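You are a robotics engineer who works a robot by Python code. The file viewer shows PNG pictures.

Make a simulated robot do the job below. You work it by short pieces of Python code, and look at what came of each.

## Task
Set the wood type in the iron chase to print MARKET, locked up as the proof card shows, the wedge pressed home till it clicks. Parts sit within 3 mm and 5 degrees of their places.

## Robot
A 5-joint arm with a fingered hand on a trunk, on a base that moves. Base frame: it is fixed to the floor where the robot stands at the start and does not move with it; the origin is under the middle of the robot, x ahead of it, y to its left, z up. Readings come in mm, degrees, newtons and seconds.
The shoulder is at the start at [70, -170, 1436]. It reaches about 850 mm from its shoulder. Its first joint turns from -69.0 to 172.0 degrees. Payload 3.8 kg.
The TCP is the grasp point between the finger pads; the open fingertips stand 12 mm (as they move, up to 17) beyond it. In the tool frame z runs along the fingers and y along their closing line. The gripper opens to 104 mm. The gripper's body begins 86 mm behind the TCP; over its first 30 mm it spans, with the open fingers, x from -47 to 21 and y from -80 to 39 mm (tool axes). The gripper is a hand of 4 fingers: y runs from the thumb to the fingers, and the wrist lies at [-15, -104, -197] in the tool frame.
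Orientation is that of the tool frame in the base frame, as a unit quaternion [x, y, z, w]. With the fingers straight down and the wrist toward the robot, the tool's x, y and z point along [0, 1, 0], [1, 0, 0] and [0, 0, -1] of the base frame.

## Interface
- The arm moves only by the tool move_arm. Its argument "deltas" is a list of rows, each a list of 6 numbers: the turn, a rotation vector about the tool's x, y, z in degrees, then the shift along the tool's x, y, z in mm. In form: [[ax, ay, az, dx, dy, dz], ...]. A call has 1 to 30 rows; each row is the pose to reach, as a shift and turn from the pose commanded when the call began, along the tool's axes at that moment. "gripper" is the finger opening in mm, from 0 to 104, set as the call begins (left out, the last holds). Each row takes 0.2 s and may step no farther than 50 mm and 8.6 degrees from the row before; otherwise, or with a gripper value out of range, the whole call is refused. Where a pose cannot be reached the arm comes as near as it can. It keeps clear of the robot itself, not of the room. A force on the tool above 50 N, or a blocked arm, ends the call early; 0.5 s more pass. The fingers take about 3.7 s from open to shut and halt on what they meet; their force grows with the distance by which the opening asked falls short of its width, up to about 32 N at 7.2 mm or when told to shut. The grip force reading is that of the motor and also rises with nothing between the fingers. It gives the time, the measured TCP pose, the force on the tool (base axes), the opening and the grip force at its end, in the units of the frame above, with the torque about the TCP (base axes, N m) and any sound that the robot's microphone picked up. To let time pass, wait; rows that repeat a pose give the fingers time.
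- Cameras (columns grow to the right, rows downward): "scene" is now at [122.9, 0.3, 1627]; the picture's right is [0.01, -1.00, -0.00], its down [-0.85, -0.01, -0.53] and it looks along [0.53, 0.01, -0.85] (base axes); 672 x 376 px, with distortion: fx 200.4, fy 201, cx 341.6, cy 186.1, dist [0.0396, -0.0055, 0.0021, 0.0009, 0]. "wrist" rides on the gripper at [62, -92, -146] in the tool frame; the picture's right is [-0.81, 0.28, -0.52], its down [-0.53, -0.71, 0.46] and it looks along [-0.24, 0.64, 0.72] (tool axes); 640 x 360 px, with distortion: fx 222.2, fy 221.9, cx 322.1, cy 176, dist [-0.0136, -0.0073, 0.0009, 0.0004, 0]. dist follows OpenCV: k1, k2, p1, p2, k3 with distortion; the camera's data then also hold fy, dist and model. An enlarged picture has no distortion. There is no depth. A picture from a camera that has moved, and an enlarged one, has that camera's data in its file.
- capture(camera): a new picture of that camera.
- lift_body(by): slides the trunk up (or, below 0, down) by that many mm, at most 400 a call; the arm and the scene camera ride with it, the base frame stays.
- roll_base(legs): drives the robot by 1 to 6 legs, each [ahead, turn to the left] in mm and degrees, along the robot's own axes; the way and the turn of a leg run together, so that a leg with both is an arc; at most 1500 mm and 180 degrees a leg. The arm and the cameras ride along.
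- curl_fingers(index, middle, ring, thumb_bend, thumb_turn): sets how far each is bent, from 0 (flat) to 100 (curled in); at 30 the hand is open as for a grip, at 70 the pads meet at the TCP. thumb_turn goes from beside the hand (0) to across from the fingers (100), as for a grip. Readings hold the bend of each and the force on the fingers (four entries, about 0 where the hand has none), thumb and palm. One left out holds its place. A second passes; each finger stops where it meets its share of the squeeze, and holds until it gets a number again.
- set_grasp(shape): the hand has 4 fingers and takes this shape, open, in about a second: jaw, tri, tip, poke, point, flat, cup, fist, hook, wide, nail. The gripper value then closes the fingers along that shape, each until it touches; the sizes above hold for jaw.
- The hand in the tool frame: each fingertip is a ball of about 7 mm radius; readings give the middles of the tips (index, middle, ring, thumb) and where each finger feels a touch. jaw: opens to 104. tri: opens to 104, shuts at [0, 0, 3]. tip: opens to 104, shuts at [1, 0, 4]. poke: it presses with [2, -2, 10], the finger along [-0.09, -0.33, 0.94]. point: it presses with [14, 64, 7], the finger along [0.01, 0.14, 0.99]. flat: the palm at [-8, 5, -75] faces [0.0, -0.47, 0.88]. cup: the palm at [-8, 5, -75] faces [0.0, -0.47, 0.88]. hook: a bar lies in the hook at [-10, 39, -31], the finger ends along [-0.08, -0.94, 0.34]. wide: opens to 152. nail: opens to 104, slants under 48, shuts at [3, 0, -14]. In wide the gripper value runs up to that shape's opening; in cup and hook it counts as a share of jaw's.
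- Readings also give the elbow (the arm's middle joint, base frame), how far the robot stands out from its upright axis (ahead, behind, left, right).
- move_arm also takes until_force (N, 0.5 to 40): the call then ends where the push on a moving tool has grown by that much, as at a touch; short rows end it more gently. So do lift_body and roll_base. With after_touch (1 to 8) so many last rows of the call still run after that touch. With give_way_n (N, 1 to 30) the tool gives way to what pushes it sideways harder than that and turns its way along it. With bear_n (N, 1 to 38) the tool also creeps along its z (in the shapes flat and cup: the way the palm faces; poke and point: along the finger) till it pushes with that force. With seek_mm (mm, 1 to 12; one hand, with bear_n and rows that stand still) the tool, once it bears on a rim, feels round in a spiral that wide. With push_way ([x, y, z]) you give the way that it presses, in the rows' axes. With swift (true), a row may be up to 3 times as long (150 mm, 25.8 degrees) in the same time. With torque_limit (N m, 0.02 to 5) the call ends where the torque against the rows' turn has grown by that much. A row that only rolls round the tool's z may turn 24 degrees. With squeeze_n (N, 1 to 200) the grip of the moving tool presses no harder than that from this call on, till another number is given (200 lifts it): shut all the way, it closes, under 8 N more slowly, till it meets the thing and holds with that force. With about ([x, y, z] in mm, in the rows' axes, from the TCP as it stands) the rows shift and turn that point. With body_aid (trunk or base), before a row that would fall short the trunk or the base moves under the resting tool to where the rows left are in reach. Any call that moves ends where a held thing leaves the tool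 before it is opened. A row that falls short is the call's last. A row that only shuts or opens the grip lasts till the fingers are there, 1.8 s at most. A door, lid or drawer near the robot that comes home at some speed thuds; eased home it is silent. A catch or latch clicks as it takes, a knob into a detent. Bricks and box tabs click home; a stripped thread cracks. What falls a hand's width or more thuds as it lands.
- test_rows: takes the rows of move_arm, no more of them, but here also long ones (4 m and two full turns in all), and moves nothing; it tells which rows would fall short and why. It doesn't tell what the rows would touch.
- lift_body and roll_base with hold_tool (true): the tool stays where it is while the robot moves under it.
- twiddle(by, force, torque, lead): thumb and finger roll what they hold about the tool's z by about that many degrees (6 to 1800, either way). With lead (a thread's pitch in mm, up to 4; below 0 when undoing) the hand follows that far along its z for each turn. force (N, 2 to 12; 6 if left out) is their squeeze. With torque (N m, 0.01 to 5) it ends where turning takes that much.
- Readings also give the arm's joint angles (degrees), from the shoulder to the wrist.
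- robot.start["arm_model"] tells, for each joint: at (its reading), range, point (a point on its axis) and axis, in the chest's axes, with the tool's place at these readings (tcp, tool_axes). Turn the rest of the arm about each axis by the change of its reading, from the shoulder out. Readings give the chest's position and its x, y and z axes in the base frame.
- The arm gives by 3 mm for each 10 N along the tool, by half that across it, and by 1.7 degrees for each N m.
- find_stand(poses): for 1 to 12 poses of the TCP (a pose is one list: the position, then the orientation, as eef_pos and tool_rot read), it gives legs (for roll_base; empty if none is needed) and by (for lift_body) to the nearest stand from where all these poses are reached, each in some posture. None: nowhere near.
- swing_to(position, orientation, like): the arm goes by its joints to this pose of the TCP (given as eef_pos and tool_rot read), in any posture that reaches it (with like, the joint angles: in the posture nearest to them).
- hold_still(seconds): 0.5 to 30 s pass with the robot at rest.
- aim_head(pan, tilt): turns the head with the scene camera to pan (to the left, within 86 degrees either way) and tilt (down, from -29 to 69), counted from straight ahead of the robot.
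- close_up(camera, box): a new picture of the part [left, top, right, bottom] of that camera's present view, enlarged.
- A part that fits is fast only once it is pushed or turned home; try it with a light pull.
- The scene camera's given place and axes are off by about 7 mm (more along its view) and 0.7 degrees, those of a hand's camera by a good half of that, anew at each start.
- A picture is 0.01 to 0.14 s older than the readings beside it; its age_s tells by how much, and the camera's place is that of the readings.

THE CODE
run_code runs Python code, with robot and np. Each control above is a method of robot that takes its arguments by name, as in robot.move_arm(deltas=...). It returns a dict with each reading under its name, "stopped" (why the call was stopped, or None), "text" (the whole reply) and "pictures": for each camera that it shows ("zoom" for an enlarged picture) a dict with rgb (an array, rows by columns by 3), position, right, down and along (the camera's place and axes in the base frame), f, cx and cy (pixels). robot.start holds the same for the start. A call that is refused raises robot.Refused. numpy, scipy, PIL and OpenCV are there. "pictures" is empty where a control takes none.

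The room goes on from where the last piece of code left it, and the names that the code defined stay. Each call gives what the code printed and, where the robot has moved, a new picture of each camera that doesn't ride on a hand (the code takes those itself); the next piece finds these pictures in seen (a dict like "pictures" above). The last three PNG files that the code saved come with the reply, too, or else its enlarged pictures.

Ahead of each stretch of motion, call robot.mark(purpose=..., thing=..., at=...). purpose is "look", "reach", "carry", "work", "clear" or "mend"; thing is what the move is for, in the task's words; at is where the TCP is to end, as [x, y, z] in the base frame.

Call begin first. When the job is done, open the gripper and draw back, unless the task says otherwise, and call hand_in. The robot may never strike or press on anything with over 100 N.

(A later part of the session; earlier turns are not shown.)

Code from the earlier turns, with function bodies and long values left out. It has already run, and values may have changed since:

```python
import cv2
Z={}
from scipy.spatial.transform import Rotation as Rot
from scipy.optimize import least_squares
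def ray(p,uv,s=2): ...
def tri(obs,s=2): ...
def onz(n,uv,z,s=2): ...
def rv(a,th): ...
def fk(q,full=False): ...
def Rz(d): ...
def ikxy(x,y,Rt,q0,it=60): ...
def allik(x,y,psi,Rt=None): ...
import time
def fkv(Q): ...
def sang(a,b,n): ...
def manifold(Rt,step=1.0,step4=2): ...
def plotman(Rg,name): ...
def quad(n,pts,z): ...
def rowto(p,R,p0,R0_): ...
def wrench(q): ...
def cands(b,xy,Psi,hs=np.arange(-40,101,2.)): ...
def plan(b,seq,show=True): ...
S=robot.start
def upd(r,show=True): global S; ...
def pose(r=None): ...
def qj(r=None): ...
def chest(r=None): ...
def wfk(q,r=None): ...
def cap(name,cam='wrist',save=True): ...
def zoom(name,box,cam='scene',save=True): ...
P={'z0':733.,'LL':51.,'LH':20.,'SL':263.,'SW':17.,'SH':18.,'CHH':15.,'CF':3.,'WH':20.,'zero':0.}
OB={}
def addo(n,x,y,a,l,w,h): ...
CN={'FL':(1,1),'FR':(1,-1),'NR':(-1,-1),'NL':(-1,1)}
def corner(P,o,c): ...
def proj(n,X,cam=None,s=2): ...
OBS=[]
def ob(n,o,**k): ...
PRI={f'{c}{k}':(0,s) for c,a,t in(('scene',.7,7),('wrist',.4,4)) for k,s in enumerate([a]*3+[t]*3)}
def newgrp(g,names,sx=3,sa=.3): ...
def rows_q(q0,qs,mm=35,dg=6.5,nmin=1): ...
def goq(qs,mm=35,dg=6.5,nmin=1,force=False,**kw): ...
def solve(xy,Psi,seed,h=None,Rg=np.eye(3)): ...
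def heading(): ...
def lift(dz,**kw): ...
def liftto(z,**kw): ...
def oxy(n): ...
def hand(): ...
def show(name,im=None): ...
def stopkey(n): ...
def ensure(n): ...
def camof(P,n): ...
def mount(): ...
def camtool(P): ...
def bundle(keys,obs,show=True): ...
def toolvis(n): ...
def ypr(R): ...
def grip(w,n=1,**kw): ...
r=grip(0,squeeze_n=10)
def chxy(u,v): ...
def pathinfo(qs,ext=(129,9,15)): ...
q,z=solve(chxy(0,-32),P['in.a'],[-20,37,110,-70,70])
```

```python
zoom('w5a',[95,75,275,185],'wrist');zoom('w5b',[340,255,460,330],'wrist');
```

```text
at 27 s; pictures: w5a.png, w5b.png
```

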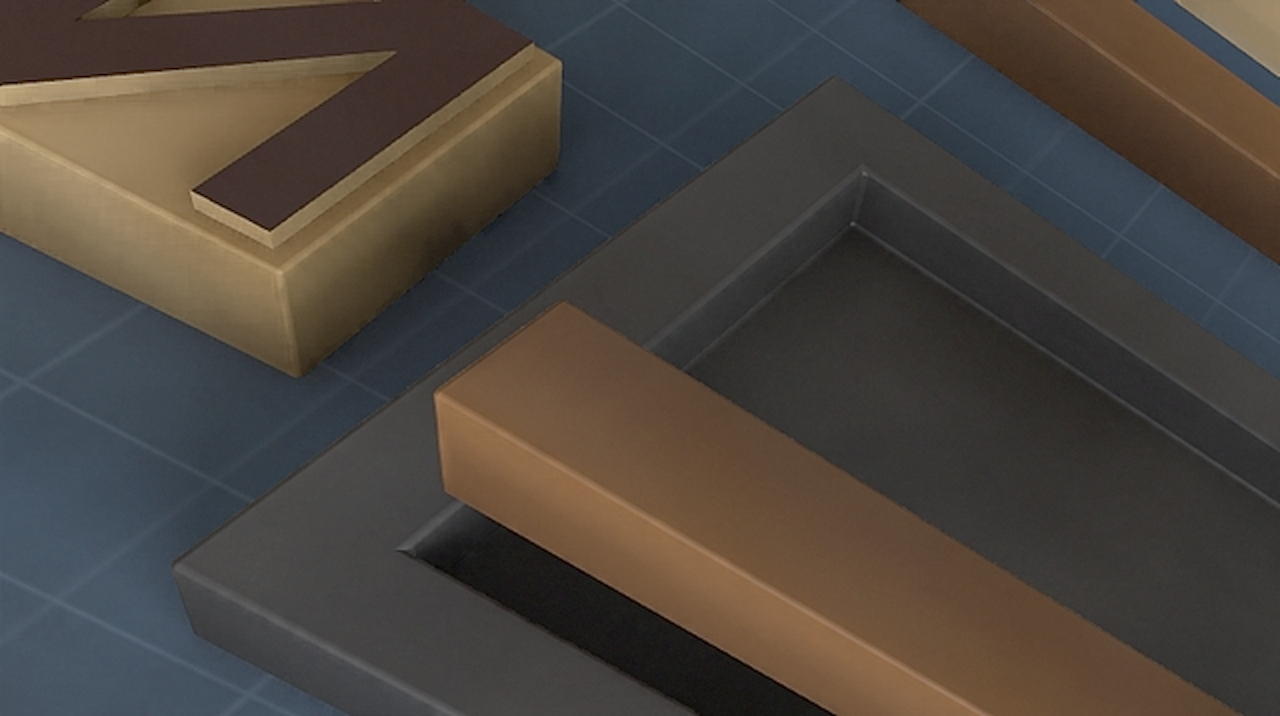

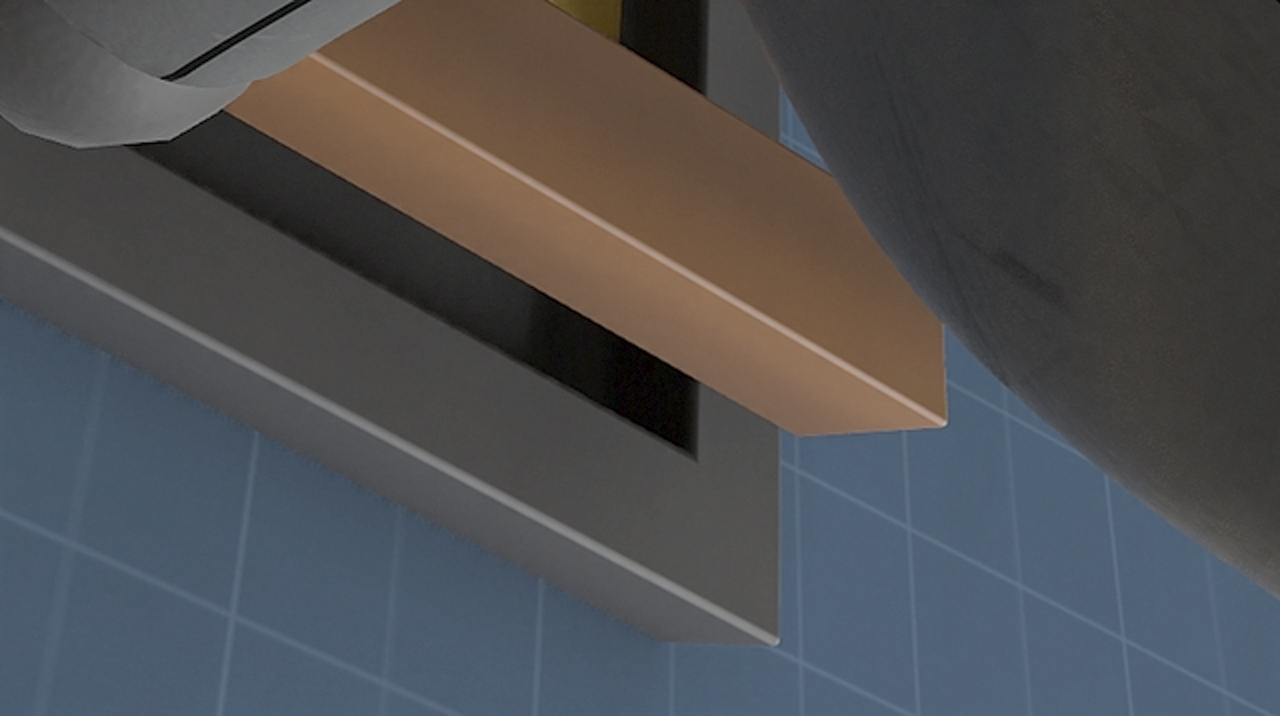

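```python
def corner(P,o,c):
    n,l,w,h=OB[o];sx,sy=CN[c[:2]];u=sx*P[l]/2;v=sy*P[w]/2;hh=(0 if c[2:]=='b' else P[h])
    if n+'.z' in P:
        return np.array([P[n+'.x'],P[n+'.y'],P['z0']+P[n+'.z']])+Rot.from_euler('ZYX',[P[n+'.a'],P[n+'.p'],P[n+'.r']],degrees=True).apply([u,v,hh])
    a=np.radians(P[n+'.a']);ca,sa=np.cos(a),np.sin(a)
    return np.array([P[n+'.x']+ca*u-sa*v,P[n+'.y']+sa*u+ca*v,P['z0']+hh])
def addh(n,like,z=None,a=None,xy=None,tilt=2):
    p,R=pose();xy=p[:2] if xy is None else xy
    addo(n,xy[0],xy[1],P['in.a'] if a is None else a,*like);P[n+'.z']=p[2]-15-P['z0'] if z is None else z;P[n+'.p']=P[n+'.r']=0.;PRI[n+'.p']=PRI[n+'.r']=(0,tilt)
    return [n+'.'+k for k in 'xyazpr']
def inch(X):
    d=Rz(-P['in.a'])@(np.array(X)-np.r_[oxy('in'),P['z0']+P['CF']]);return np.array([-d[1],d[0],d[2]])
def rep(n):
    print(n,'centre u,v,z',inch([P[n+'.x'],P[n+'.y'],P['z0']+P[n+'.z']]),'yaw',round(P[n+'.a']-P['in.a'],2),'pitch,roll',round(P[n+'.p'],2),round(P[n+'.r'],2))
    print('   ',{c:inch(corner(P,n,c+'b')).round(1).tolist() for c in CN})
P['inb.l']=87.;P['inb.w']=259.;OB['inb']=('in','inb.l','inb.w','CF')
addh('h5',('SW','SL','SH'))
ob('w5a','out',NL=(172,566),FL=(834,75),NLb=(196,636));ob('w5a','in',NL=(394,550),FL=(864,166));ob('w5a','inb',FL=(853,224));ob('w5a','N',NR=(282,271),NRb=(298,378),FR=(562,62),FRb=(559,170))
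ob('w1b','inb',FL=(776,478))
ob('w5a','h5',FL=(565,301),NL=(435,392),NLb=(444,491));ob('w5b','h5',NR=(947,427),NRb=(797,437));ob('w5b','out',NR=(780,645),NRb=(668,642));ob('w5b','in',NR=(699,463))
ensure('w5a')
s=bundle([k for k in P if k!='zero'],OBS,False);print({k:round(P[k],2) for k in('z0','SL','SW','SH','LL','LH','CF','CHH','in.l','in.w','inb.l','inb.w','out.l','out.w','in.x','in.y','in.a')});rep('h5')
print([round(P[stopkey('w5a')+f'.{k}'],2) for k in range(6)]);p,R=toolvis('w5a');print(inch(p),ypr(R))
for o in OBS:
    if o[0] in('w5a','w5b'): print(o[:3],(proj(o[0],corner(P,o[1],o[2]))[0]-o[3]).round(1),end=' ')
```

```text
{'z0': 750.43, 'SL': 257.25, 'SW': 17.27, 'SH': 17.4, 'LL': 49.64, 'LH': 19.88, 'CF': 3.68, 'CHH': 15.14, 'in.l': 88.92, 'in.w': 260.84, 'inb.l': 87.27, 'inb.w': 258.67, 'out.l': 114.75, 'out.w': 286.44, 'in.x': 740.56, 'in.y': -127.13, 'in.a': 5.81}
h5 centre u,v,z [  0.8  -33.08  23.52] yaw -0.53 pitch,roll 0.44 -0.7
    {'FL': [-127.7, -23.3, 21.9], 'FR': [129.5, -25.6, 25.0], 'NR': [129.3, -42.9, 25.2], 'NL': [-127.9, -40.5, 22.0]}
[0.02, 0.02, -0.06, -0.07, 0.44, 0.05]
[ -0.42 -31.32  37.  ] [ 5.74 -0.2  -0.27]
('w5a', 'out', 'NL') [-0.4 -1.2] ('w5a', 'out', 'FL') [1.  0.8] ('w5a', 'out', 'NLb') [-0.6 -2.3] ('w5a', 'in', 'NL') [2.8 1.3] ('w5a', 'in', 'FL') [-1.5  0.7] ('w5a', 'inb', 'FL') [-0.3  0.9] ('w5a', 'N', 'NR') [-2.1  1.8] ('w5a', 'N', 'NRb') [1.1 0.4] ('w5a', 'N', 'FR') [ 0.6 -0.6] ('w5a', 'N', 'FRb') [-0.1 -4.3] ('w5a', 'h5', 'FL') [-1.2 -0.6] ('w5a', 'h5', 'NL') [1.6 1.1] ('w5a', 'h5', 'NLb') [-0.3 -0.6] ('w5b', 'h5', 'NR') [-0.5 -0.3] ('w5b', 'h5', 'NRb') [0.5 0.4] ('w5b', 'out', 'NR') [1.9 0.5] ('w5b', 'out', 'NRb') [-0.4 -0.3] ('w5b', 'in', 'NR') [-1.1 -0.1]
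at 27 s; pictures: none, as the robot has not moved
```

```python
def ndq(du=0,dv=0,dz=0,yaw=0,pitch=0,roll=0,sig=(.1,.1,1,.1,.3,.15),q0=None,quiet=False):
    q0=qj() if q0 is None else q0;c,C=chest();A=C.T@Rz(P['in.a']);p0,R0_=fk(q0);des=np.array([du,dv,dz,yaw,pitch,roll],float)
    def got(q):
        p,R=fk(q);d=A.T@(p-p0);w=A.T@Rot.from_matrix(R@R0_.T).as_rotvec(degrees=True);return np.array([-d[1],d[0],d[2],w[2],w[1],w[0]])
    s=least_squares(lambda q:np.r_[(got(q)-des)/sig,(q-q0)*0.1],q0)
    if not quiet: print('nudge u,v,z,yaw,pitch,roll',got(s.x),'dq',s.x-q0)
    return s.x
def nudge(*a,kw={},**k): return goq(ndq(*a,**k),**kw)
nudge(-0.8,0,0,0.5,-0.2,0.5)
lift(-15.5,until_force=3);hand()
zoom('w6a',[95,75,275,185],'wrist');zoom('w6b',[340,255,460,330],'wrist');
```

```text
nudge u,v,z,yaw,pitch,roll [-0.8  -0.   -0.03  0.5  -0.24  0.5 ] dq [-0.43  0.26  0.08  1.    0.28]
t 27.6 p [ 709.3 -129.6  790.7] ypr [ 6.16 -0.34  0.31] q [-22.5  38.6 119.9 -78.8  72.8] F [0.4, 0.3, -0.4] w 17.2 base [200.3, -223.1, 57.7] stop: None {'touch': [[7.0, 7.9, 3.0], [-9.3, 8.4, 3.3], None, [-0.2, -10.4, 1.3]], "joints allow a turn about the tool's z of": [0.0, 0.0]}
t 29.4 p [ 709.3 -130.1  777.4] ypr [ 6.16 -0.34  0.31] q [-22.6  38.8 120.2 -79.3  72.9] F [-0.7, -0.5, 0.1] w 17.1 base [200.3, -223.1, 57.7] stop: the force on the tool changed by as much as was asked; the commanded pose is now the measured one {'touch': [[8.6, 7.5, 2.9], [-9.4, 8.6, 3.5], None, [1.2, -10.8, 3.8]]}
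tips [[7.2, 12.6, 3.2], [-9.0, 13.6, 3.3], [-24.9, -5.8, -65.2], [-0.8, -14.8, 1.9]] bend [66.0, 66.0, 100.0, 63.0, 100.0] ff [3.8, 4.1, 0.1, 0.0, 10.0, 0.1] grip 9.9 M [-0.02, 0.02, 0.01]
at 29 s; pictures: scene, w6a.png, w6b.png
```

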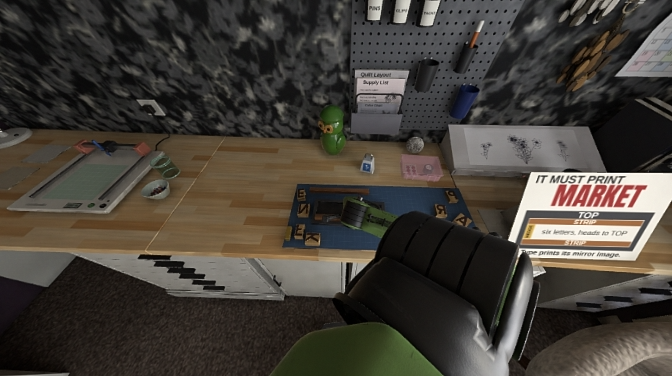

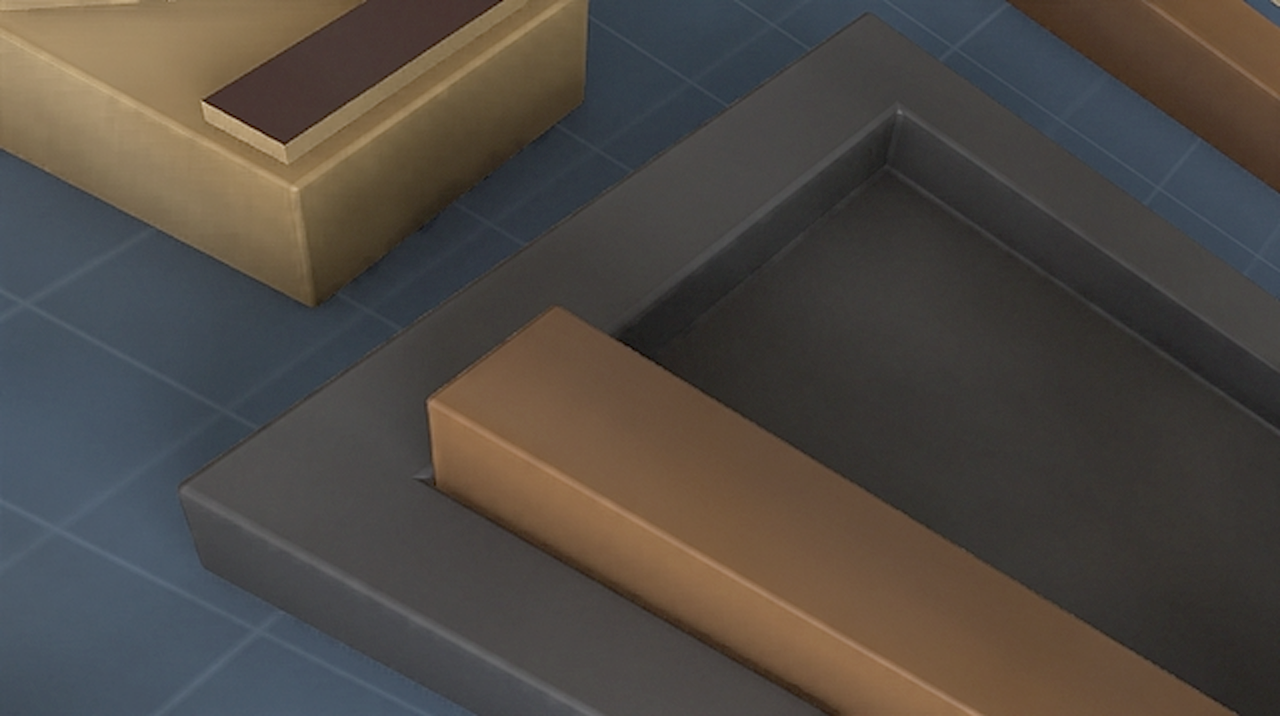

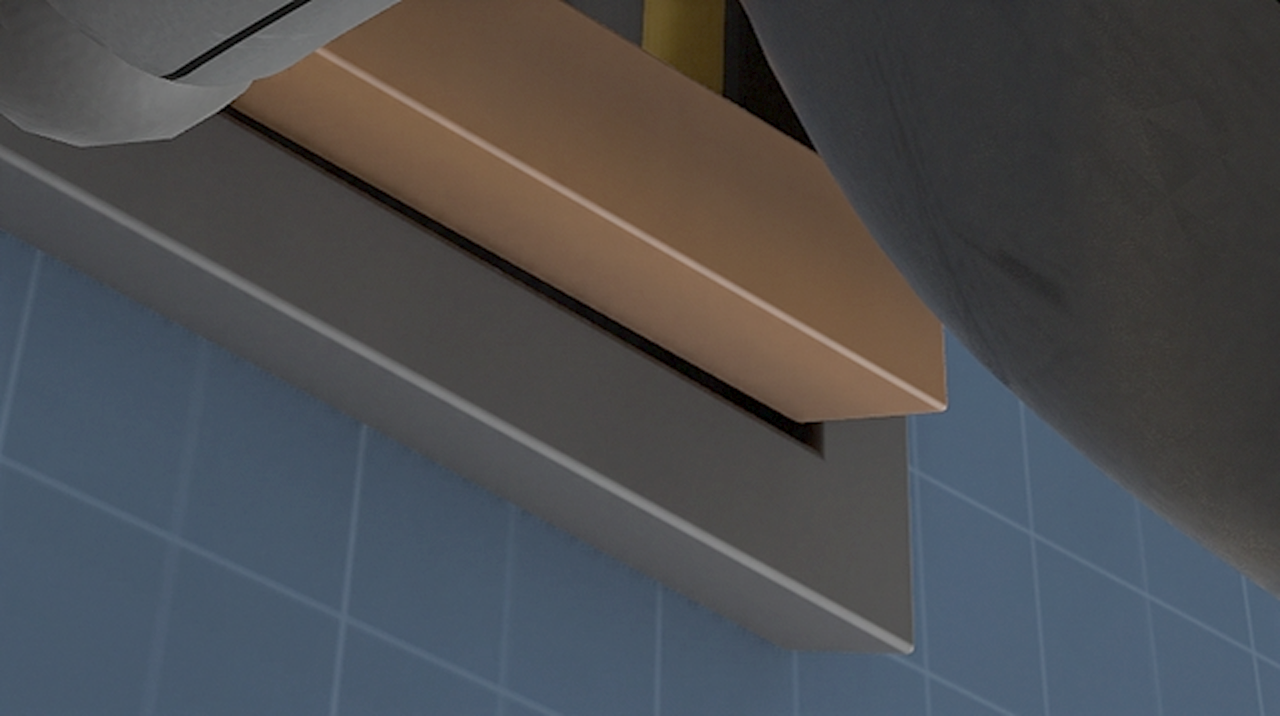

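```python
def local(n,hk=[],verbose=False):
    g=ensure(n);obs=[o for o in OBS if stopkey(o[0])==g]
    bundle([f'{g}.{k}' for k in range(6)]+hk,obs,False)
    e=np.array([proj(o[0],corner(P,o[1],o[2]))[0]-o[3] for o in obs]);p,R=toolvis(n)
    print('rms',round(float(np.sqrt((e**2).mean())),2),'worst',obs[np.abs(e).max(1).argmax()][:3],round(float(np.abs(e).max()),1),'camcorr',[round(P[f'{g}.{k}'],2) for k in range(6)],'tool u,v,z',inch(p),ypr(R))
    for h in sorted({k.split('.')[0] for k in hk}):
        if h+'.z' in P: rep(h)
hk=addh('h6',('SW','SL','SH'))
ob('w6a','out',NL=(179,489),FL=(868,12),NLb=(203,565));ob('w6a','in',NL=(412,477),FL=(899,104));ob('w6a','inb',FL=(887,167));ob('w6a','N',NR=(297,191),NRb=(314,307))
ob('w6a','h6',FL=(557,306),NL=(427,400));ob('w6b','h6',NR=(947,411),NRb=(797,423));ob('w6b','out',NR=(914,654),NRb=(792,649));ob('w6b','in',NR=(826,461))
local('w6a',hk)
```

```text
rms 1.33 worst ('w6a', 'in', 'NL') 3.0 camcorr [0.02, 0.01, -0.02, -0.24, -1.16, -0.22] tool u,v,z [ -1.44 -32.42  22.78] [ 6.18 -0.28  0.18]
h6 centre u,v,z [  0.32 -34.46   9.78] yaw 0.8 pitch,roll 0.89 0.28
    {'FL': [-128.4, -27.6, 10.3], 'FR': [128.8, -24.0, 9.0], 'NR': [129.1, -41.3, 9.3], 'NL': [-128.2, -44.9, 10.5]}
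at 29 s; pictures: none, as the robot has not moved
```

```python
nudge(-0.1,0,0,-0.7,0,0,sig=(.1,.1,.2,.1,.5,.15));hand()
robot.mark(purpose='clear',thing='strip',at=[709,-130,777])
grip(42)
zoom('w7a',[95,75,275,185],'wrist');zoom('w7b',[340,255,460,330],'wrist');
```

```text
nudge u,v,z,yaw,pitch,roll [-0.1   0.    0.   -0.7   0.18  0.01] dq [ 0.32 -0.23 -0.07 -0.63  0.26]
t 29.8 p [ 709.6 -130.   777.4] ypr [ 5.68 -0.18  0.32] q [-22.3  38.6 120.2 -79.6  73.1] F [-0.6, -0.3, 1.1] w 17.1 base [200.3, -223.1, 57.7] stop: None {'touch': [[8.5, 7.8, 2.6], [-8.7, 8.3, 3.2], None, [1.4, -10.1, 3.8]], "joints allow a turn about the tool's z of": [0.0, 0.0]}
tips [[7.2, 12.6, 3.2], [-9.0, 13.6, 3.3], [-24.9, -5.8, -65.2], [-0.8, -14.8, 1.9]] bend [66.0, 66.0, 100.0, 63.0, 100.0] ff [3.8, 4.0, 0.0, 0.0, 9.7, 0.0] grip 10.2 M [-0.01, 0.05, 0.0]
t 31.0 p [ 710.  -129.7  776.9] ypr [ 5.68 -0.26  0.39] q [-22.3  38.7 120.1 -79.5  73.1] F [0.2, 0.0, -0.2] w 42.8 base [200.3, -223.1, 57.7] stop: None {'mean force': [0.15, -0.23, 1.19], "joints allow a turn about the tool's z of": [0.0, 0.0]}
tips [[8.8, 27.0, 3.8], [-8.8, 27.6, 4.4], [-25.5, -6.9, -57.4], [0.9, -31.0, 1.7]] bend [54.0, 54.0, 96.0, 53.0, 100.0] ff [0.0, 0.1, 0.1, 0.0, 0.0, 0.0] grip 0.0 M [0.03, 0.01, -0.01]
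at 31 s; pictures: scene, w7a.png, w7b.png
```

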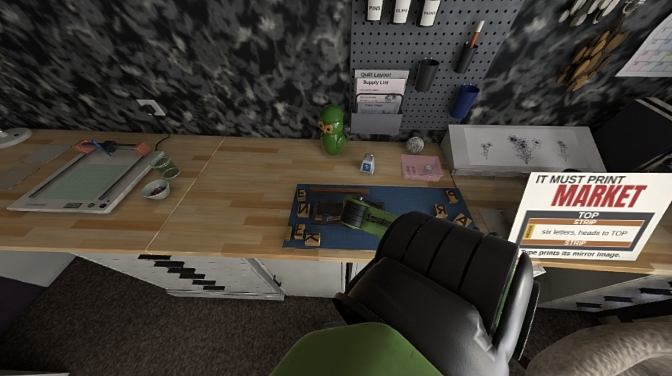

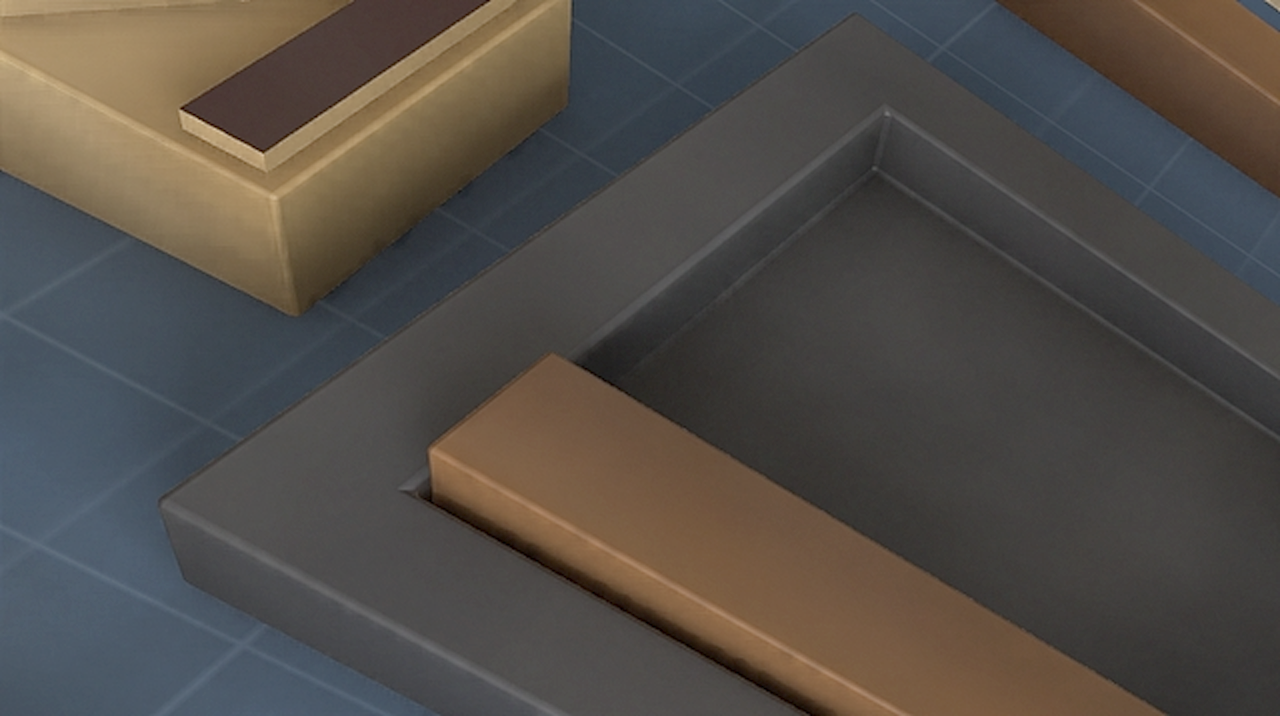

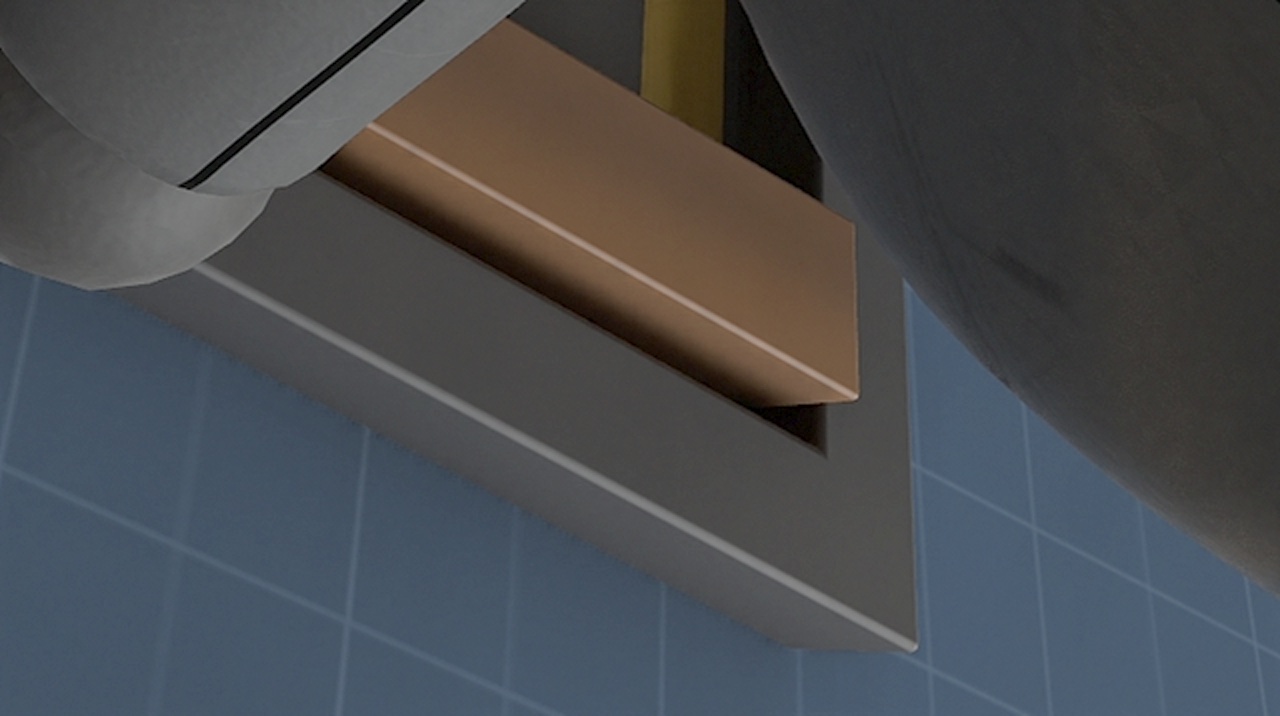

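```python
hk=addh('h7',('SW','SL','SH'),z=4,tilt=.1)
ob('w7a','out',NL=(159,503),FL=(856,13),NLb=(185,580));ob('w7a','in',NL=(397,488),FL=(887,105));ob('w7a','inb',FL=(876,168));ob('w7a','N',NR=(276,198),NRb=(296,317))
ob('w7a','h7',FL=(553,353),NL=(428,448));ob('w7b','h7',NR=(859,401),FR=(855,223));ob('w7b','out',NR=(918,652),NRb=(795,648));ob('w7b','in',NR=(829,460))
local('w7a',hk)
```

```text
rms 1.38 worst ('w7a', 'in', 'NL') 3.0 camcorr [-0.09, 0.06, -0.0, 0.66, -0.6, -0.56] tool u,v,z [ -1.31 -31.4   22.49] [ 5.72 -0.22  0.23]
h7 centre u,v,z [ -0.66 -32.08  -0.07] yaw 0.35 pitch,roll -0.01 -0.01
    {'FL': [-129.3, -24.2, -0.1], 'FR': [127.9, -22.7, -0.0], 'NR': [128.0, -39.9, -0.1], 'NL': [-129.2, -41.5, -0.1]}
at 31 s; pictures: none, as the robot has not moved
```

```python
robot.mark(purpose='work',thing='strip',at=[694,-131,770])
sg=(.1,.1,.1,.1,3,.3)
qs=[ndq(0,-6,0,sig=sg),ndq(0,-9,-7,sig=sg),ndq(0,-16.8,-7,sig=sg)]
goq(qs,mm=3,until_force=3.5);hand()
zoom('w8a',[95,65,275,175],'wrist');zoom('w8b',[340,240,460,315],'wrist');
```

```text
nudge u,v,z,yaw,pitch,roll [ 0.   -6.    0.    0.    0.49  0.  ] dq [-0.4  -0.4   0.78 -0.61 -0.07]
nudge u,v,z,yaw,pitch,roll [ 0.   -9.   -7.    0.    1.22  0.01] dq [-0.38 -1.34 -0.12  0.06 -0.68]
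nudge u,v,z,yaw,pitch,roll [  0.   -16.8   -7.     0.     1.87   0.01] dq [-0.89 -1.88  0.86 -0.71 -0.8 ]
t 33.1 p [ 693.  -131.1  769.4] ypr [5.52 1.61 0.24] q [-23.2  36.9 121.  -80.4  72.4] F [1.9, -0.2, 1.5] w 43.7 base [200.3, -223.1, 57.7] stop: None {'touch': [[9.4, 23.1, 4.1], [-8.8, 23.1, 3.8], None, None], "joints allow a turn about the tool's z of": [0.0, 0.0]}
tips [[9.2, 28.8, 3.9], [-9.1, 29.2, 3.9], [-25.7, -7.0, -56.0], [-0.5, -28.5, 1.7]] bend [53.0, 53.0, 95.0, 52.0, 100.0] ff [0.8, 1.0, 0.0, 0.0, 0.1, 0.0] grip 0.1 M [0.03, -0.03, -0.01]
at 33 s; pictures: scene, w8a.png, w8b.png
```

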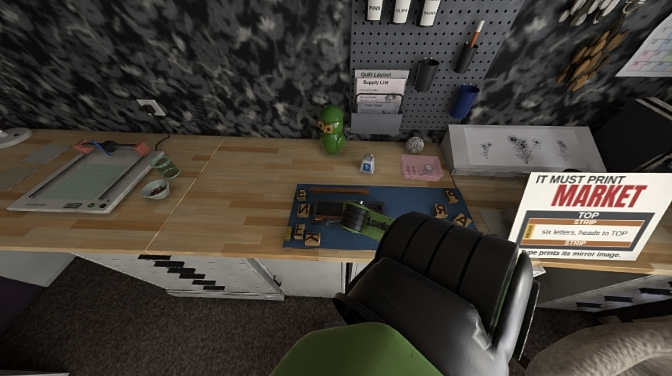

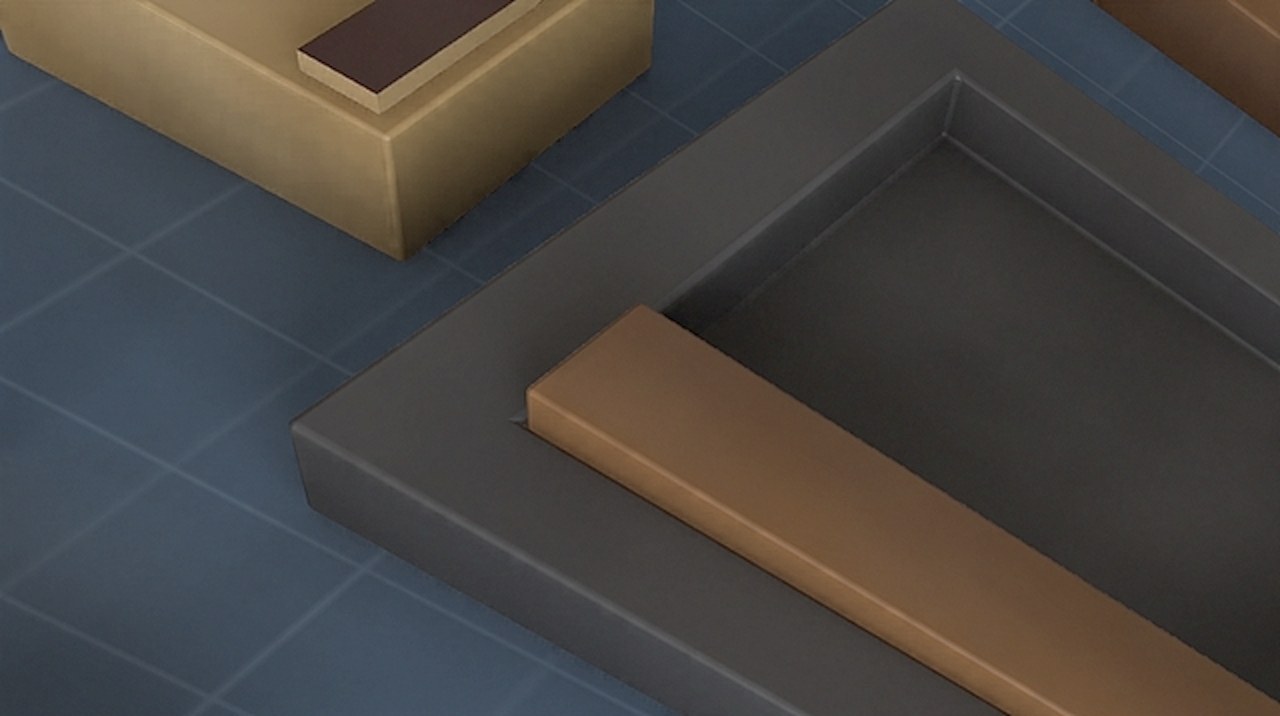

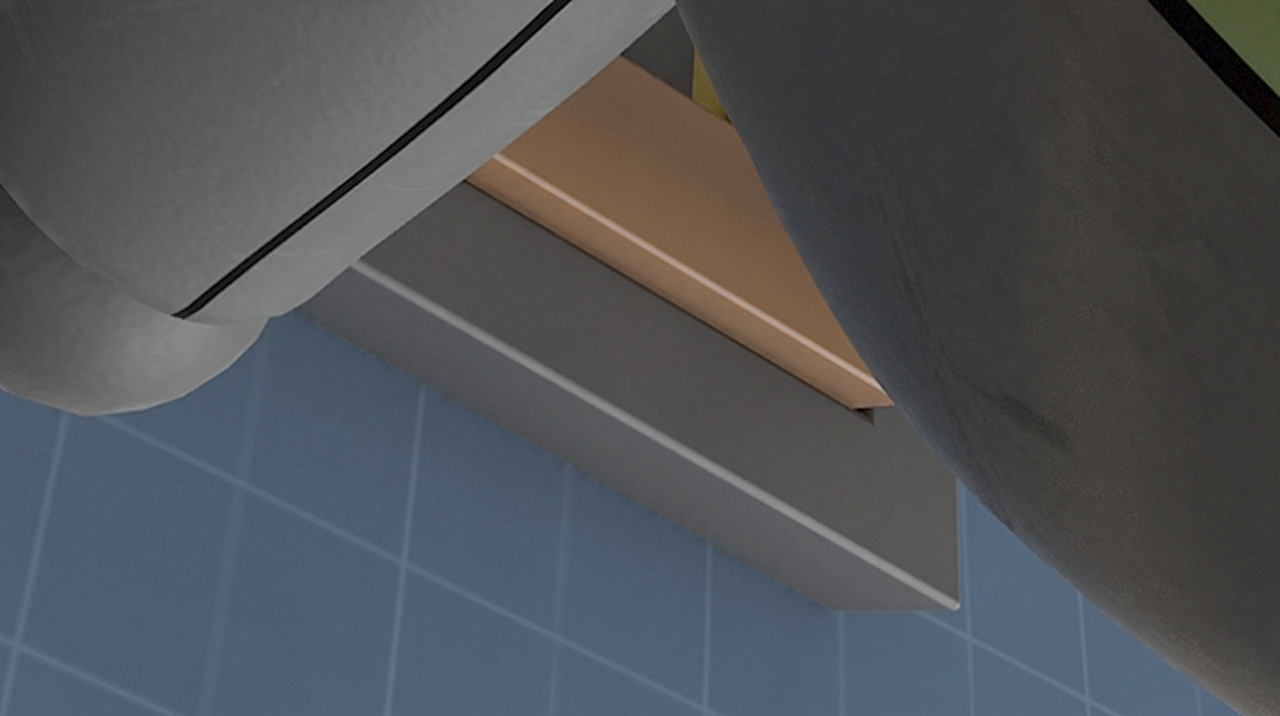

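```python
hk=addh('SN',('SW','SL','SH'),z=P['CF'],tilt=.02,xy=chxy(0,-35))
ob('w8a','out',NL=(289,424),NLb=(309,505));ob('w8a','in',FL=(958,69));ob('w8a','inb',FL=(945,136));ob('w8a','N',NR=(387,139),NRb=(403,261),FRb=(651,66))
ob('w8a','SN',FL=(641,303),NL=(526,389));ob('w8b','out',NR=(960,610),NRb=(834,610));ob('w8b','in',NR=(875,425))
local('w8a',['SN.x','SN.y'])
q,z=solve(oxy('S1'),P['S1.a'],[10,28,75,-55,50]);print(q,z)
robot.mark(purpose='clear',thing='strip',at=[696,-131,860])
nudge(0,3,2,sig=sg)
pathinfo([q],(15,40,14))
```

```text
rms 1.15 worst ('w8a', 'in', 'FL') 2.8 camcorr [-0.06, 0.02, 0.01, 0.67, -0.52, -0.48] tool u,v,z [ -0.5  -47.7   16.14] [5.69 1.6  0.1 ]
SN centre u,v,z [ -0.56 -34.7    0.  ] yaw 0.0 pitch,roll 0.0 0.0
    {'FL': [-129.2, -26.1, 0.0], 'FR': [128.1, -26.1, 0.0], 'NR': [128.1, -43.3, 0.0], 'NL': [-129.2, -43.3, 0.0]}
[  5.16  29.26  70.86 -52.85  53.96] -571.2798812902834
nudge u,v,z,yaw,pitch,roll [-0.    3.    2.   -0.   -0.39 -0.  ] dq [ 0.13  0.42 -0.01  0.02  0.21]
t 33.7 p [ 695.8 -129.9  770.8] ypr [ 5.51  1.38 -0.01] q [-22.8  36.9 120.8 -80.6  72.2] F [0.1, -0.7, 0.2] w 43.3 base [200.3, -223.1, 57.7] stop: None {"joints allow a turn about the tool's z of": [0.0, 0.0]}
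[ 695. -128.  772.] [6. 1. 0.] low 757 elbow [ 511. -425.  983.]
[ 726. -118.  753.] [ 6.  1. -0.] low 738 elbow [ 516. -404.  974.]
[ 755. -108.  735.] [ 6.  0. -0.] low 721 elbow [ 522. -383.  966.]
[782. -99. 718.] [ 6. -0. -0.] low 704 elbow [ 529. -361.  959.]
[806. -89. 702.] [ 6. -0. -0.] low 688 elbow [ 536. -338.  955.]
[827. -80. 687.] [ 7. -0. -0.] low 673 elbow [ 543. -315.  953.]
[844. -69. 674.] [ 7. -0. -0.] low 660 elbow [ 550. -291.  953.]
at 34 s; pictures: scene
```

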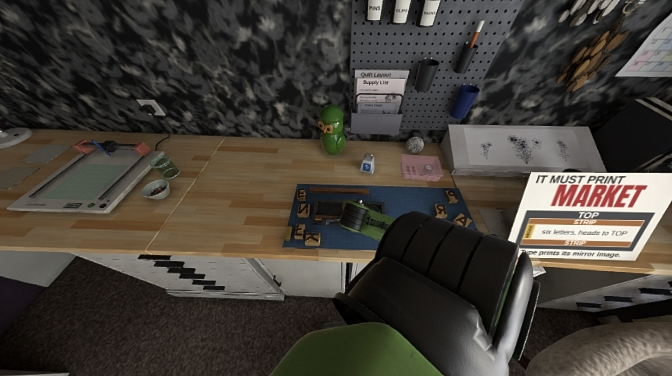

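```python
robot.mark(purpose='reach',thing='strip',at=[845,-69,768])
lift(128)
q,z=solve(oxy('S1'),P['S1.a'],[10,28,75,-55,50]);goq(q)
def frame(P,o):
    n,l,w,h=OB[o]
    R=Rot.from_euler('ZYX',[P[n+'.a'],P.get(n+'.p',0),P.get(n+'.r',0)],degrees=True).as_matrix()
    return np.array([P[n+'.x'],P[n+'.y'],P['z0']+P.get(n+'.z',0)]),R,np.array([P[l]/2,P[w]/2,P[h]])
def occluders(objs):
    B=[]
    for o in objs:
        c,R,d=frame(P,o)
        if o=='out':
            a,b=P['inb.l']/2,P['inb.w']/2
            for lo,hi in(((a,-d[1]),(d[0],d[1])),((-d[0],-d[1]),(-a,d[1])),((-d[0],b),(d[0],d[1])),((-d[0],-d[1]),(d[0],-b))): B.append((c,R,np.r_[lo,0]+.3,np.r_[hi,d[2]]-.3))
        elif o not in('mat','yel'):
            B.append((c,R,np.r_[-d[:2],0]+.3,d-.3))
            if OB[o][3]=='LH': B.append((c,R,np.r_[-d[:2]+2,d[2]],np.r_[d[:2]-2,d[2]+4]))
    return B
def hidden(X,o,B):
    h=np.zeros(len(X),bool)
    for c,R,lo,hi in B:
        a=(o-c)@R;d=(X-o)@R+1e-9;t1=(lo-a)/d;t2=(hi-a)/d;tn=np.minimum(t1,t2).max(1);tf=np.maximum(t1,t2).min(1);h|=(tn<tf)&(tn<1)&(tf>0)
    return h
def handmask(tips):
    m=np.zeros((720,1280),np.uint8)
    cv2.fillPoly(m,[np.array([(725,255),(745,230),(810,230),(900,265),(1280,260),(1280,720),(960,720),(935,650),(850,590),(795,490),(700,550),(640,520),(645,440),(680,375),(720,350)])],1)
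    uv=proj('w3',np.array(tips),camtool(P))
    for i,(k,w) in {0:((720,280),56),1:((750,310),56),3:((700,490),70)}.items():
        if tips[i][2]>-25: cv2.line(m,tuple(int(x) for x in uv[i]),k,1,w)
    cv2.line(m,tuple(int(x) for x in uv[3]+[25,15]),(700,530),1,70)
    return m
from scipy.ndimage import map_coordinates,gaussian_filter
def edgepts(o,cam,step):
    c,R,d=frame(P,o);a=(cam-c)@R;E=[];cs=[(1,1),(1,-1),(-1,-1),(-1,1)];vis=[a[0]>d[0],a[1]<-d[1],a[0]<-d[0],a[1]>d[1]]
    for i in range(4):
        A,B_=cs[i],cs[(i+1)%4];E.append(((*A,1),(*B_,1)))
        if o in('mat','yel') or OB[o][3]=='WH': continue
        if vis[i]: E.append(((*A,0),(*B_,0)))
        if vis[i]!=vis[i-1]: E.append(((*A,0),(*A,1)))
    L=[];T=[]
    for A,B_ in E:
        A=np.array(A,float);B_=np.array(B_,float);ln=np.linalg.norm((B_-A)*d);n=int(np.clip(ln/step,5,30));t=np.linspace(1.5/ln,1-1.5/ln,n)
        L.append(A+t[:,None]*(B_-A));T.append(np.tile((B_-A)/ln,(n,1)))
    return np.vstack(L),np.vstack(T)
def efit(names,objs,keys,rng=(3,2,1.2,.8,.8),skip=(),draw=None,quiet=False):
    gs=sorted({ensure(n) for n in names});keys=[f'{g}.{k}' for g in gs for k in range(6)]+keys
    for n in names:
        if 'F' not in Z[n]:
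            im=gaussian_filter(Z[n]['rgb'].astype(float),(.7,.7,0))+6;s=im.sum(2);Z[n]['F']=[0.25*np.log(s),2*(im[...,0]-im[...,2])/s,3*im[...,1]/s]
    man=[o for o in OBS if o[0] in names]
    for rg in rng:
        B=occluders(objs);M=[]
        for n in names:
            cam=camof(P,n);H,W=Z[n]['rgb'].shape[:2];hm=handmask(Z[n]['S']['fingertips']) if Z[n]['cam']=='wrist' else None
            for o in objs:
                if o in skip: continue
                L,T=edgepts(o,cam[0],2.5);c,R,d=frame(P,o);X=c+(L*d)@R.T;uv=proj(n,X,cam,1);dep=(X-cam[0])@cam[1][:,2]
                ok=(dep>30)&(uv[:,0]>4)&(uv[:,0]<W-5)&(uv[:,1]>4)&(uv[:,1]<H-5)&~hidden(X,cam[0],B)
                if hm is not None:
                    w=np.nan_to_num(proj('w3',X,cam)).clip(0,[1279,719]).astype(int);ok&=hm[w[:,1],w[:,0]]==0
                if not ok.any(): continue
                L,T,X,uv,dep=L[ok],T[ok],X[ok],uv[ok],dep[ok];t=proj(n,X+(T*d)@R.T,cam,1)-uv;t/=np.linalg.norm(t,axis=1)[:,None];N=np.c_[-t[:,1],t[:,0]]
                ppm=Z[n]['f']/dep;r=np.maximum(rg*ppm,2.5);s=np.arange(-np.ceil(r.max())-1,np.ceil(r.max())+1.1,.5)
                G=uv[:,None,None]+s[None,:,None,None]*N[:,None,None]+np.arange(-3,4,1.5)[None,None,:,None]*t[:,None,None]
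                g=np.sqrt(sum(np.gradient(map_coordinates(F,[G[...,1],G[...,0]],order=1,mode='nearest').mean(2),.5,axis=1)**2 for F in Z[n]['F']))
                pk=(g>=np.roll(g,1,1))&(g>=np.roll(g,-1,1))&(np.abs(s)[None]<=r[:,None]);sc=g*pk*np.exp(-.5*(s[None]/r[:,None])**2);j=sc.argmax(1).clip(1,len(s)-2);i=np.arange(len(j))
                a,b,c_=g[i,j-1],g[i,j],g[i,j+1];off=s[j]+.5*np.clip(.5*(a-c_)/(a-2*b+c_-1e-12),-1,1);ok=sc[i,j]>0.015
                if ok.any(): M.append((n,o,L[ok],(uv+off[:,None]*N)[ok],N[ok],np.clip(b[ok]/0.12,.25,1)))
        def res(x,raw=False):
            Pp=dict(P);Pp.update(zip(keys,x));cams={n:camof(Pp,n) for n in names};fr={o:frame(Pp,o) for o in objs};out=[]
            for n,o,L,uv,N,w in M:
                c,R,d=fr[o];out.append(((proj(n,c+(L*d)@R.T,cams[n],1)-uv)*N).sum(1)*(1 if raw else w))
            if raw: return out
            for o in man: out.append((proj(o[0],corner(Pp,o[1],o[2]),cams[o[0]])[0]-o[3]))
            e=np.concatenate(out);e=np.sign(e)*0.6*np.sqrt(np.log1p((e/0.6)**2))
            return np.r_[e,[(Pp[k]-PRI[k][0])/PRI[k][1] for k in keys if k in PRI]]
        s_=least_squares(res,[P[k] for k in keys],x_scale='jac',max_nfev=12);P.update(zip(keys,map(float,s_.x)))
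    E=res(s_.x,True)
    if not quiet:
        st={}
        for m,e in zip(M,E): st.setdefault(m[1],[]).append(e)
        print('fit',{o:(len(np.concatenate(v)),round(float(np.median(np.abs(np.concatenate(v)))),2)) for o,v in st.items()})
        for g in gs: print(g,[round(P[f'{g}.{k}'],2) for k in range(6)])
        if Z[names[0]]['cam']=='wrist': p,R=toolvis(names[0]);print('tool u,v,z',inch(p),ypr(R))
    for n in (draw or []):
        im=(255*(cv2.resize(Z[n]['rgb'],None,fx=2,fy=2,interpolation=cv2.INTER_CUBIC)/255.)**0.65).astype(np.uint8)
        for m,e in zip(M,E):
            if m[0]==n:
                c,R,d=frame(P,m[1])
                for u,ee in zip(proj(n,c+(m[2]*d)@R.T),e): cv2.circle(im,(int(round(u[0])),int(round(u[1]))),2,(0,255,0) if abs(ee)<1 else (255,0,0),-1)
        show(n,im)
cnt=[10]
def look(boxes=([0,0,320,180],[0,180,320,360],[180,110,420,245],[200,225,440,360])):
    cnt[0]+=1;ns=[]
    for i,b in enumerate(boxes): n=f'w{cnt[0]}{"abcdef"[i]}';zoom(n,b,'wrist',False);ns.append(n)
    return ns
def intool(n,o):
    p,R=toolvis(n);c,Ro,d=frame(P,o);x=R.T@(c+Ro@[0,0,d[2]]-p);dy=(P[OB[o][0]+'.a']-ypr(R)[0]+45)%90-45;print(o,'top centre in tool',x,'dyaw',round(dy,2),'world offset',c+Ro@[0,0,d[2]]-p);return c+Ro@[0,0,d[2]]-p,dy
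WORLD=['mat','out','yel','SN','S1','E','N','F','K','W','M','A','R','T','P']
t0=time.time();ns=look();efit(ns,WORLD,[],draw=ns[:1]);intool(ns[0],'S1');print(time.time()-t0)
```

```text
t 35.5 p [ 695.  -129.8  899. ] ypr [5.68 1.46 0.07] q [-22.8  36.8 120.1 -79.9  72.1] F [-0.6, -0.1, 0.0] w 43.3 base [200.3, -223.1, 57.7] stop: None {}
t 37.6 p [843.8 -68.7 805. ] ypr [ 7.22 -0.01  0.16] q [  5.2  29.2  71.2 -53.1  53.9] F [-0.2, -0.5, -0.2] w 43.3 base [200.3, -223.1, 57.7] stop: None {"joints allow a turn about the tool's z of": [0.0, 0.0]}
fit {'mat': (28, 0.51), 'S1': (133, 0.65), 'E': (69, 1.07), 'out': (59, 0.32), 'SN': (1, 0.39), 'N': (71, 0.43)}
w@37.6 [0.05, -0.05, -0.02, 0.65, -1.63, -0.89]
tool u,v,z [-46.79 108.19  50.93] [ 7.3  -0.13  0.12]
S1 top centre in tool [-0.06  1.04 37.21] dyaw -0.11 world offset [  1.11   0.16 -37.21]
7.462847948074341
at 38 s; pictures: scene, w11a.png
```

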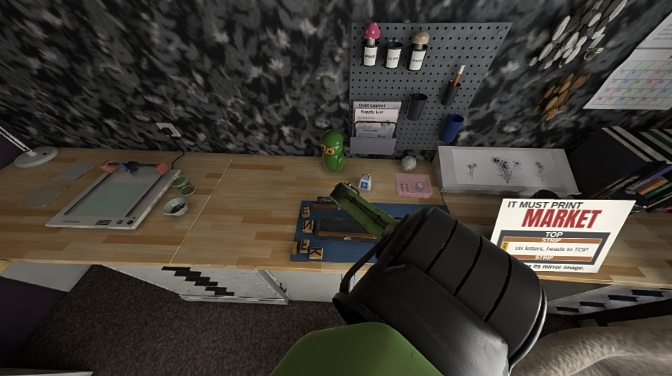

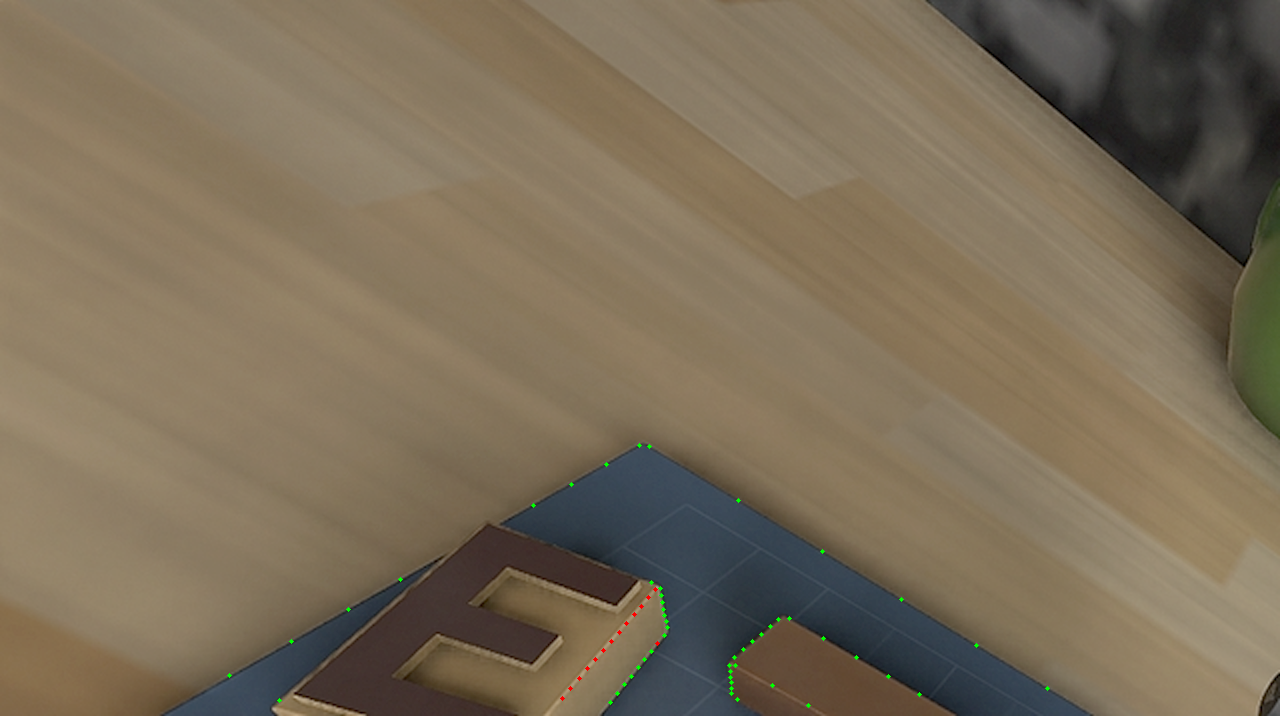

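```python
lift(-38.8)
grip(0,squeeze_n=10)
q,z=solve(chxy(-0.3,33),P['in.a'],[-13,34,96,-63,66]);pathinfo([q],(129,9,16))
assert 15<S['width']<19 and min(S['finger forces'][:2])>1.5
robot.mark(purpose='carry',thing='strip',at=[*map(float,chxy(0,35)),777])
lift(28);hand()
goq(q,mm=20,dg=4)
liftto(789)
WORLD.remove('S1')
ns=look(([95,110,295,225],[0,180,320,360],[330,255,500,360],[180,110,420,245]));hk=addh('h12',('SW','SL','SH'),z=pose()[0][2]-16-P['z0'])
efit(ns,WORLD+['h12'],hk,rng=(4,3,2,1.2,.8,.8),draw=ns[:3]);rep('h12')
```

```text
t 38.7 p [844.6 -69.6 764.9] ypr [ 7.13 -0.09  0.08] q [  5.1  29.3  71.2 -53.   54. ] F [0.0, 1.3, 0.0] w 43.3 base [200.3, -223.1, 57.7] stop: None {}
t 41.0 p [844.7 -69.1 765. ] ypr [ 7.22 -0.09  0.08] q [  5.2  29.3  71.2 -53.   54. ] F [0.8, -0.3, 1.7] w 10.7 base [200.3, -223.1, 57.7] stop: None {'mean force': [0.13, 0.08, 0.32], 'touch': [[7.9, 5.6, 4.1], [-8.4, 5.3, 5.5], None, [0.1, -13.1, 2.9]], "joints allow a turn about the tool's z of": [0.0, 0.0]}
tips [[8.3, 10.4, 3.9], [-8.7, 9.6, 4.7], [-24.3, -6.7, -61.3], [-0.8, -17.4, 3.1]] bend [67.0, 67.0, 99.0, 63.0, 100.0] ff [4.1, 6.1, 0.0, 0.0, 9.6, 0.0] grip 10.2 M [-0.02, -0.01, 0.03]
[844. -69. 765.] [ 7. -0.  0.] low 749 elbow [ 550. -293. 1042.]
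[835. -80. 769.] [ 7. -0.  0.] low 753 elbow [ 545. -308. 1042.]
[824. -89. 773.] [ 6. -0. -0.] low 757 elbow [ 541. -324. 1043.]
[813. -99. 777.] [ 6. -0. -0.] low 761 elbow [ 536. -339. 1045.]
[ 801. -107.  782.] [ 6. -0. -0.] low 766 elbow [ 531. -354. 1047.]
[ 787. -116.  787.] [ 6. -0. -0.] low 771 elbow [ 527. -369. 1051.]
[ 773. -123.  793.] [6. 0. 0.] low 777 elbow [ 523. -384. 1055.]
Traceback (most recent call last):
  File "code35", line 5, in <module>
    assert 15<S['width']<19 and min(S['finger forces'][:2])>1.5
           ^^^^^^^^^^^^^^^^^^^^^^^^^^^^^^^^^^^^^^^^^^^^^^^^^^^^
AssertionError
at 41 s; pictures: scene
```

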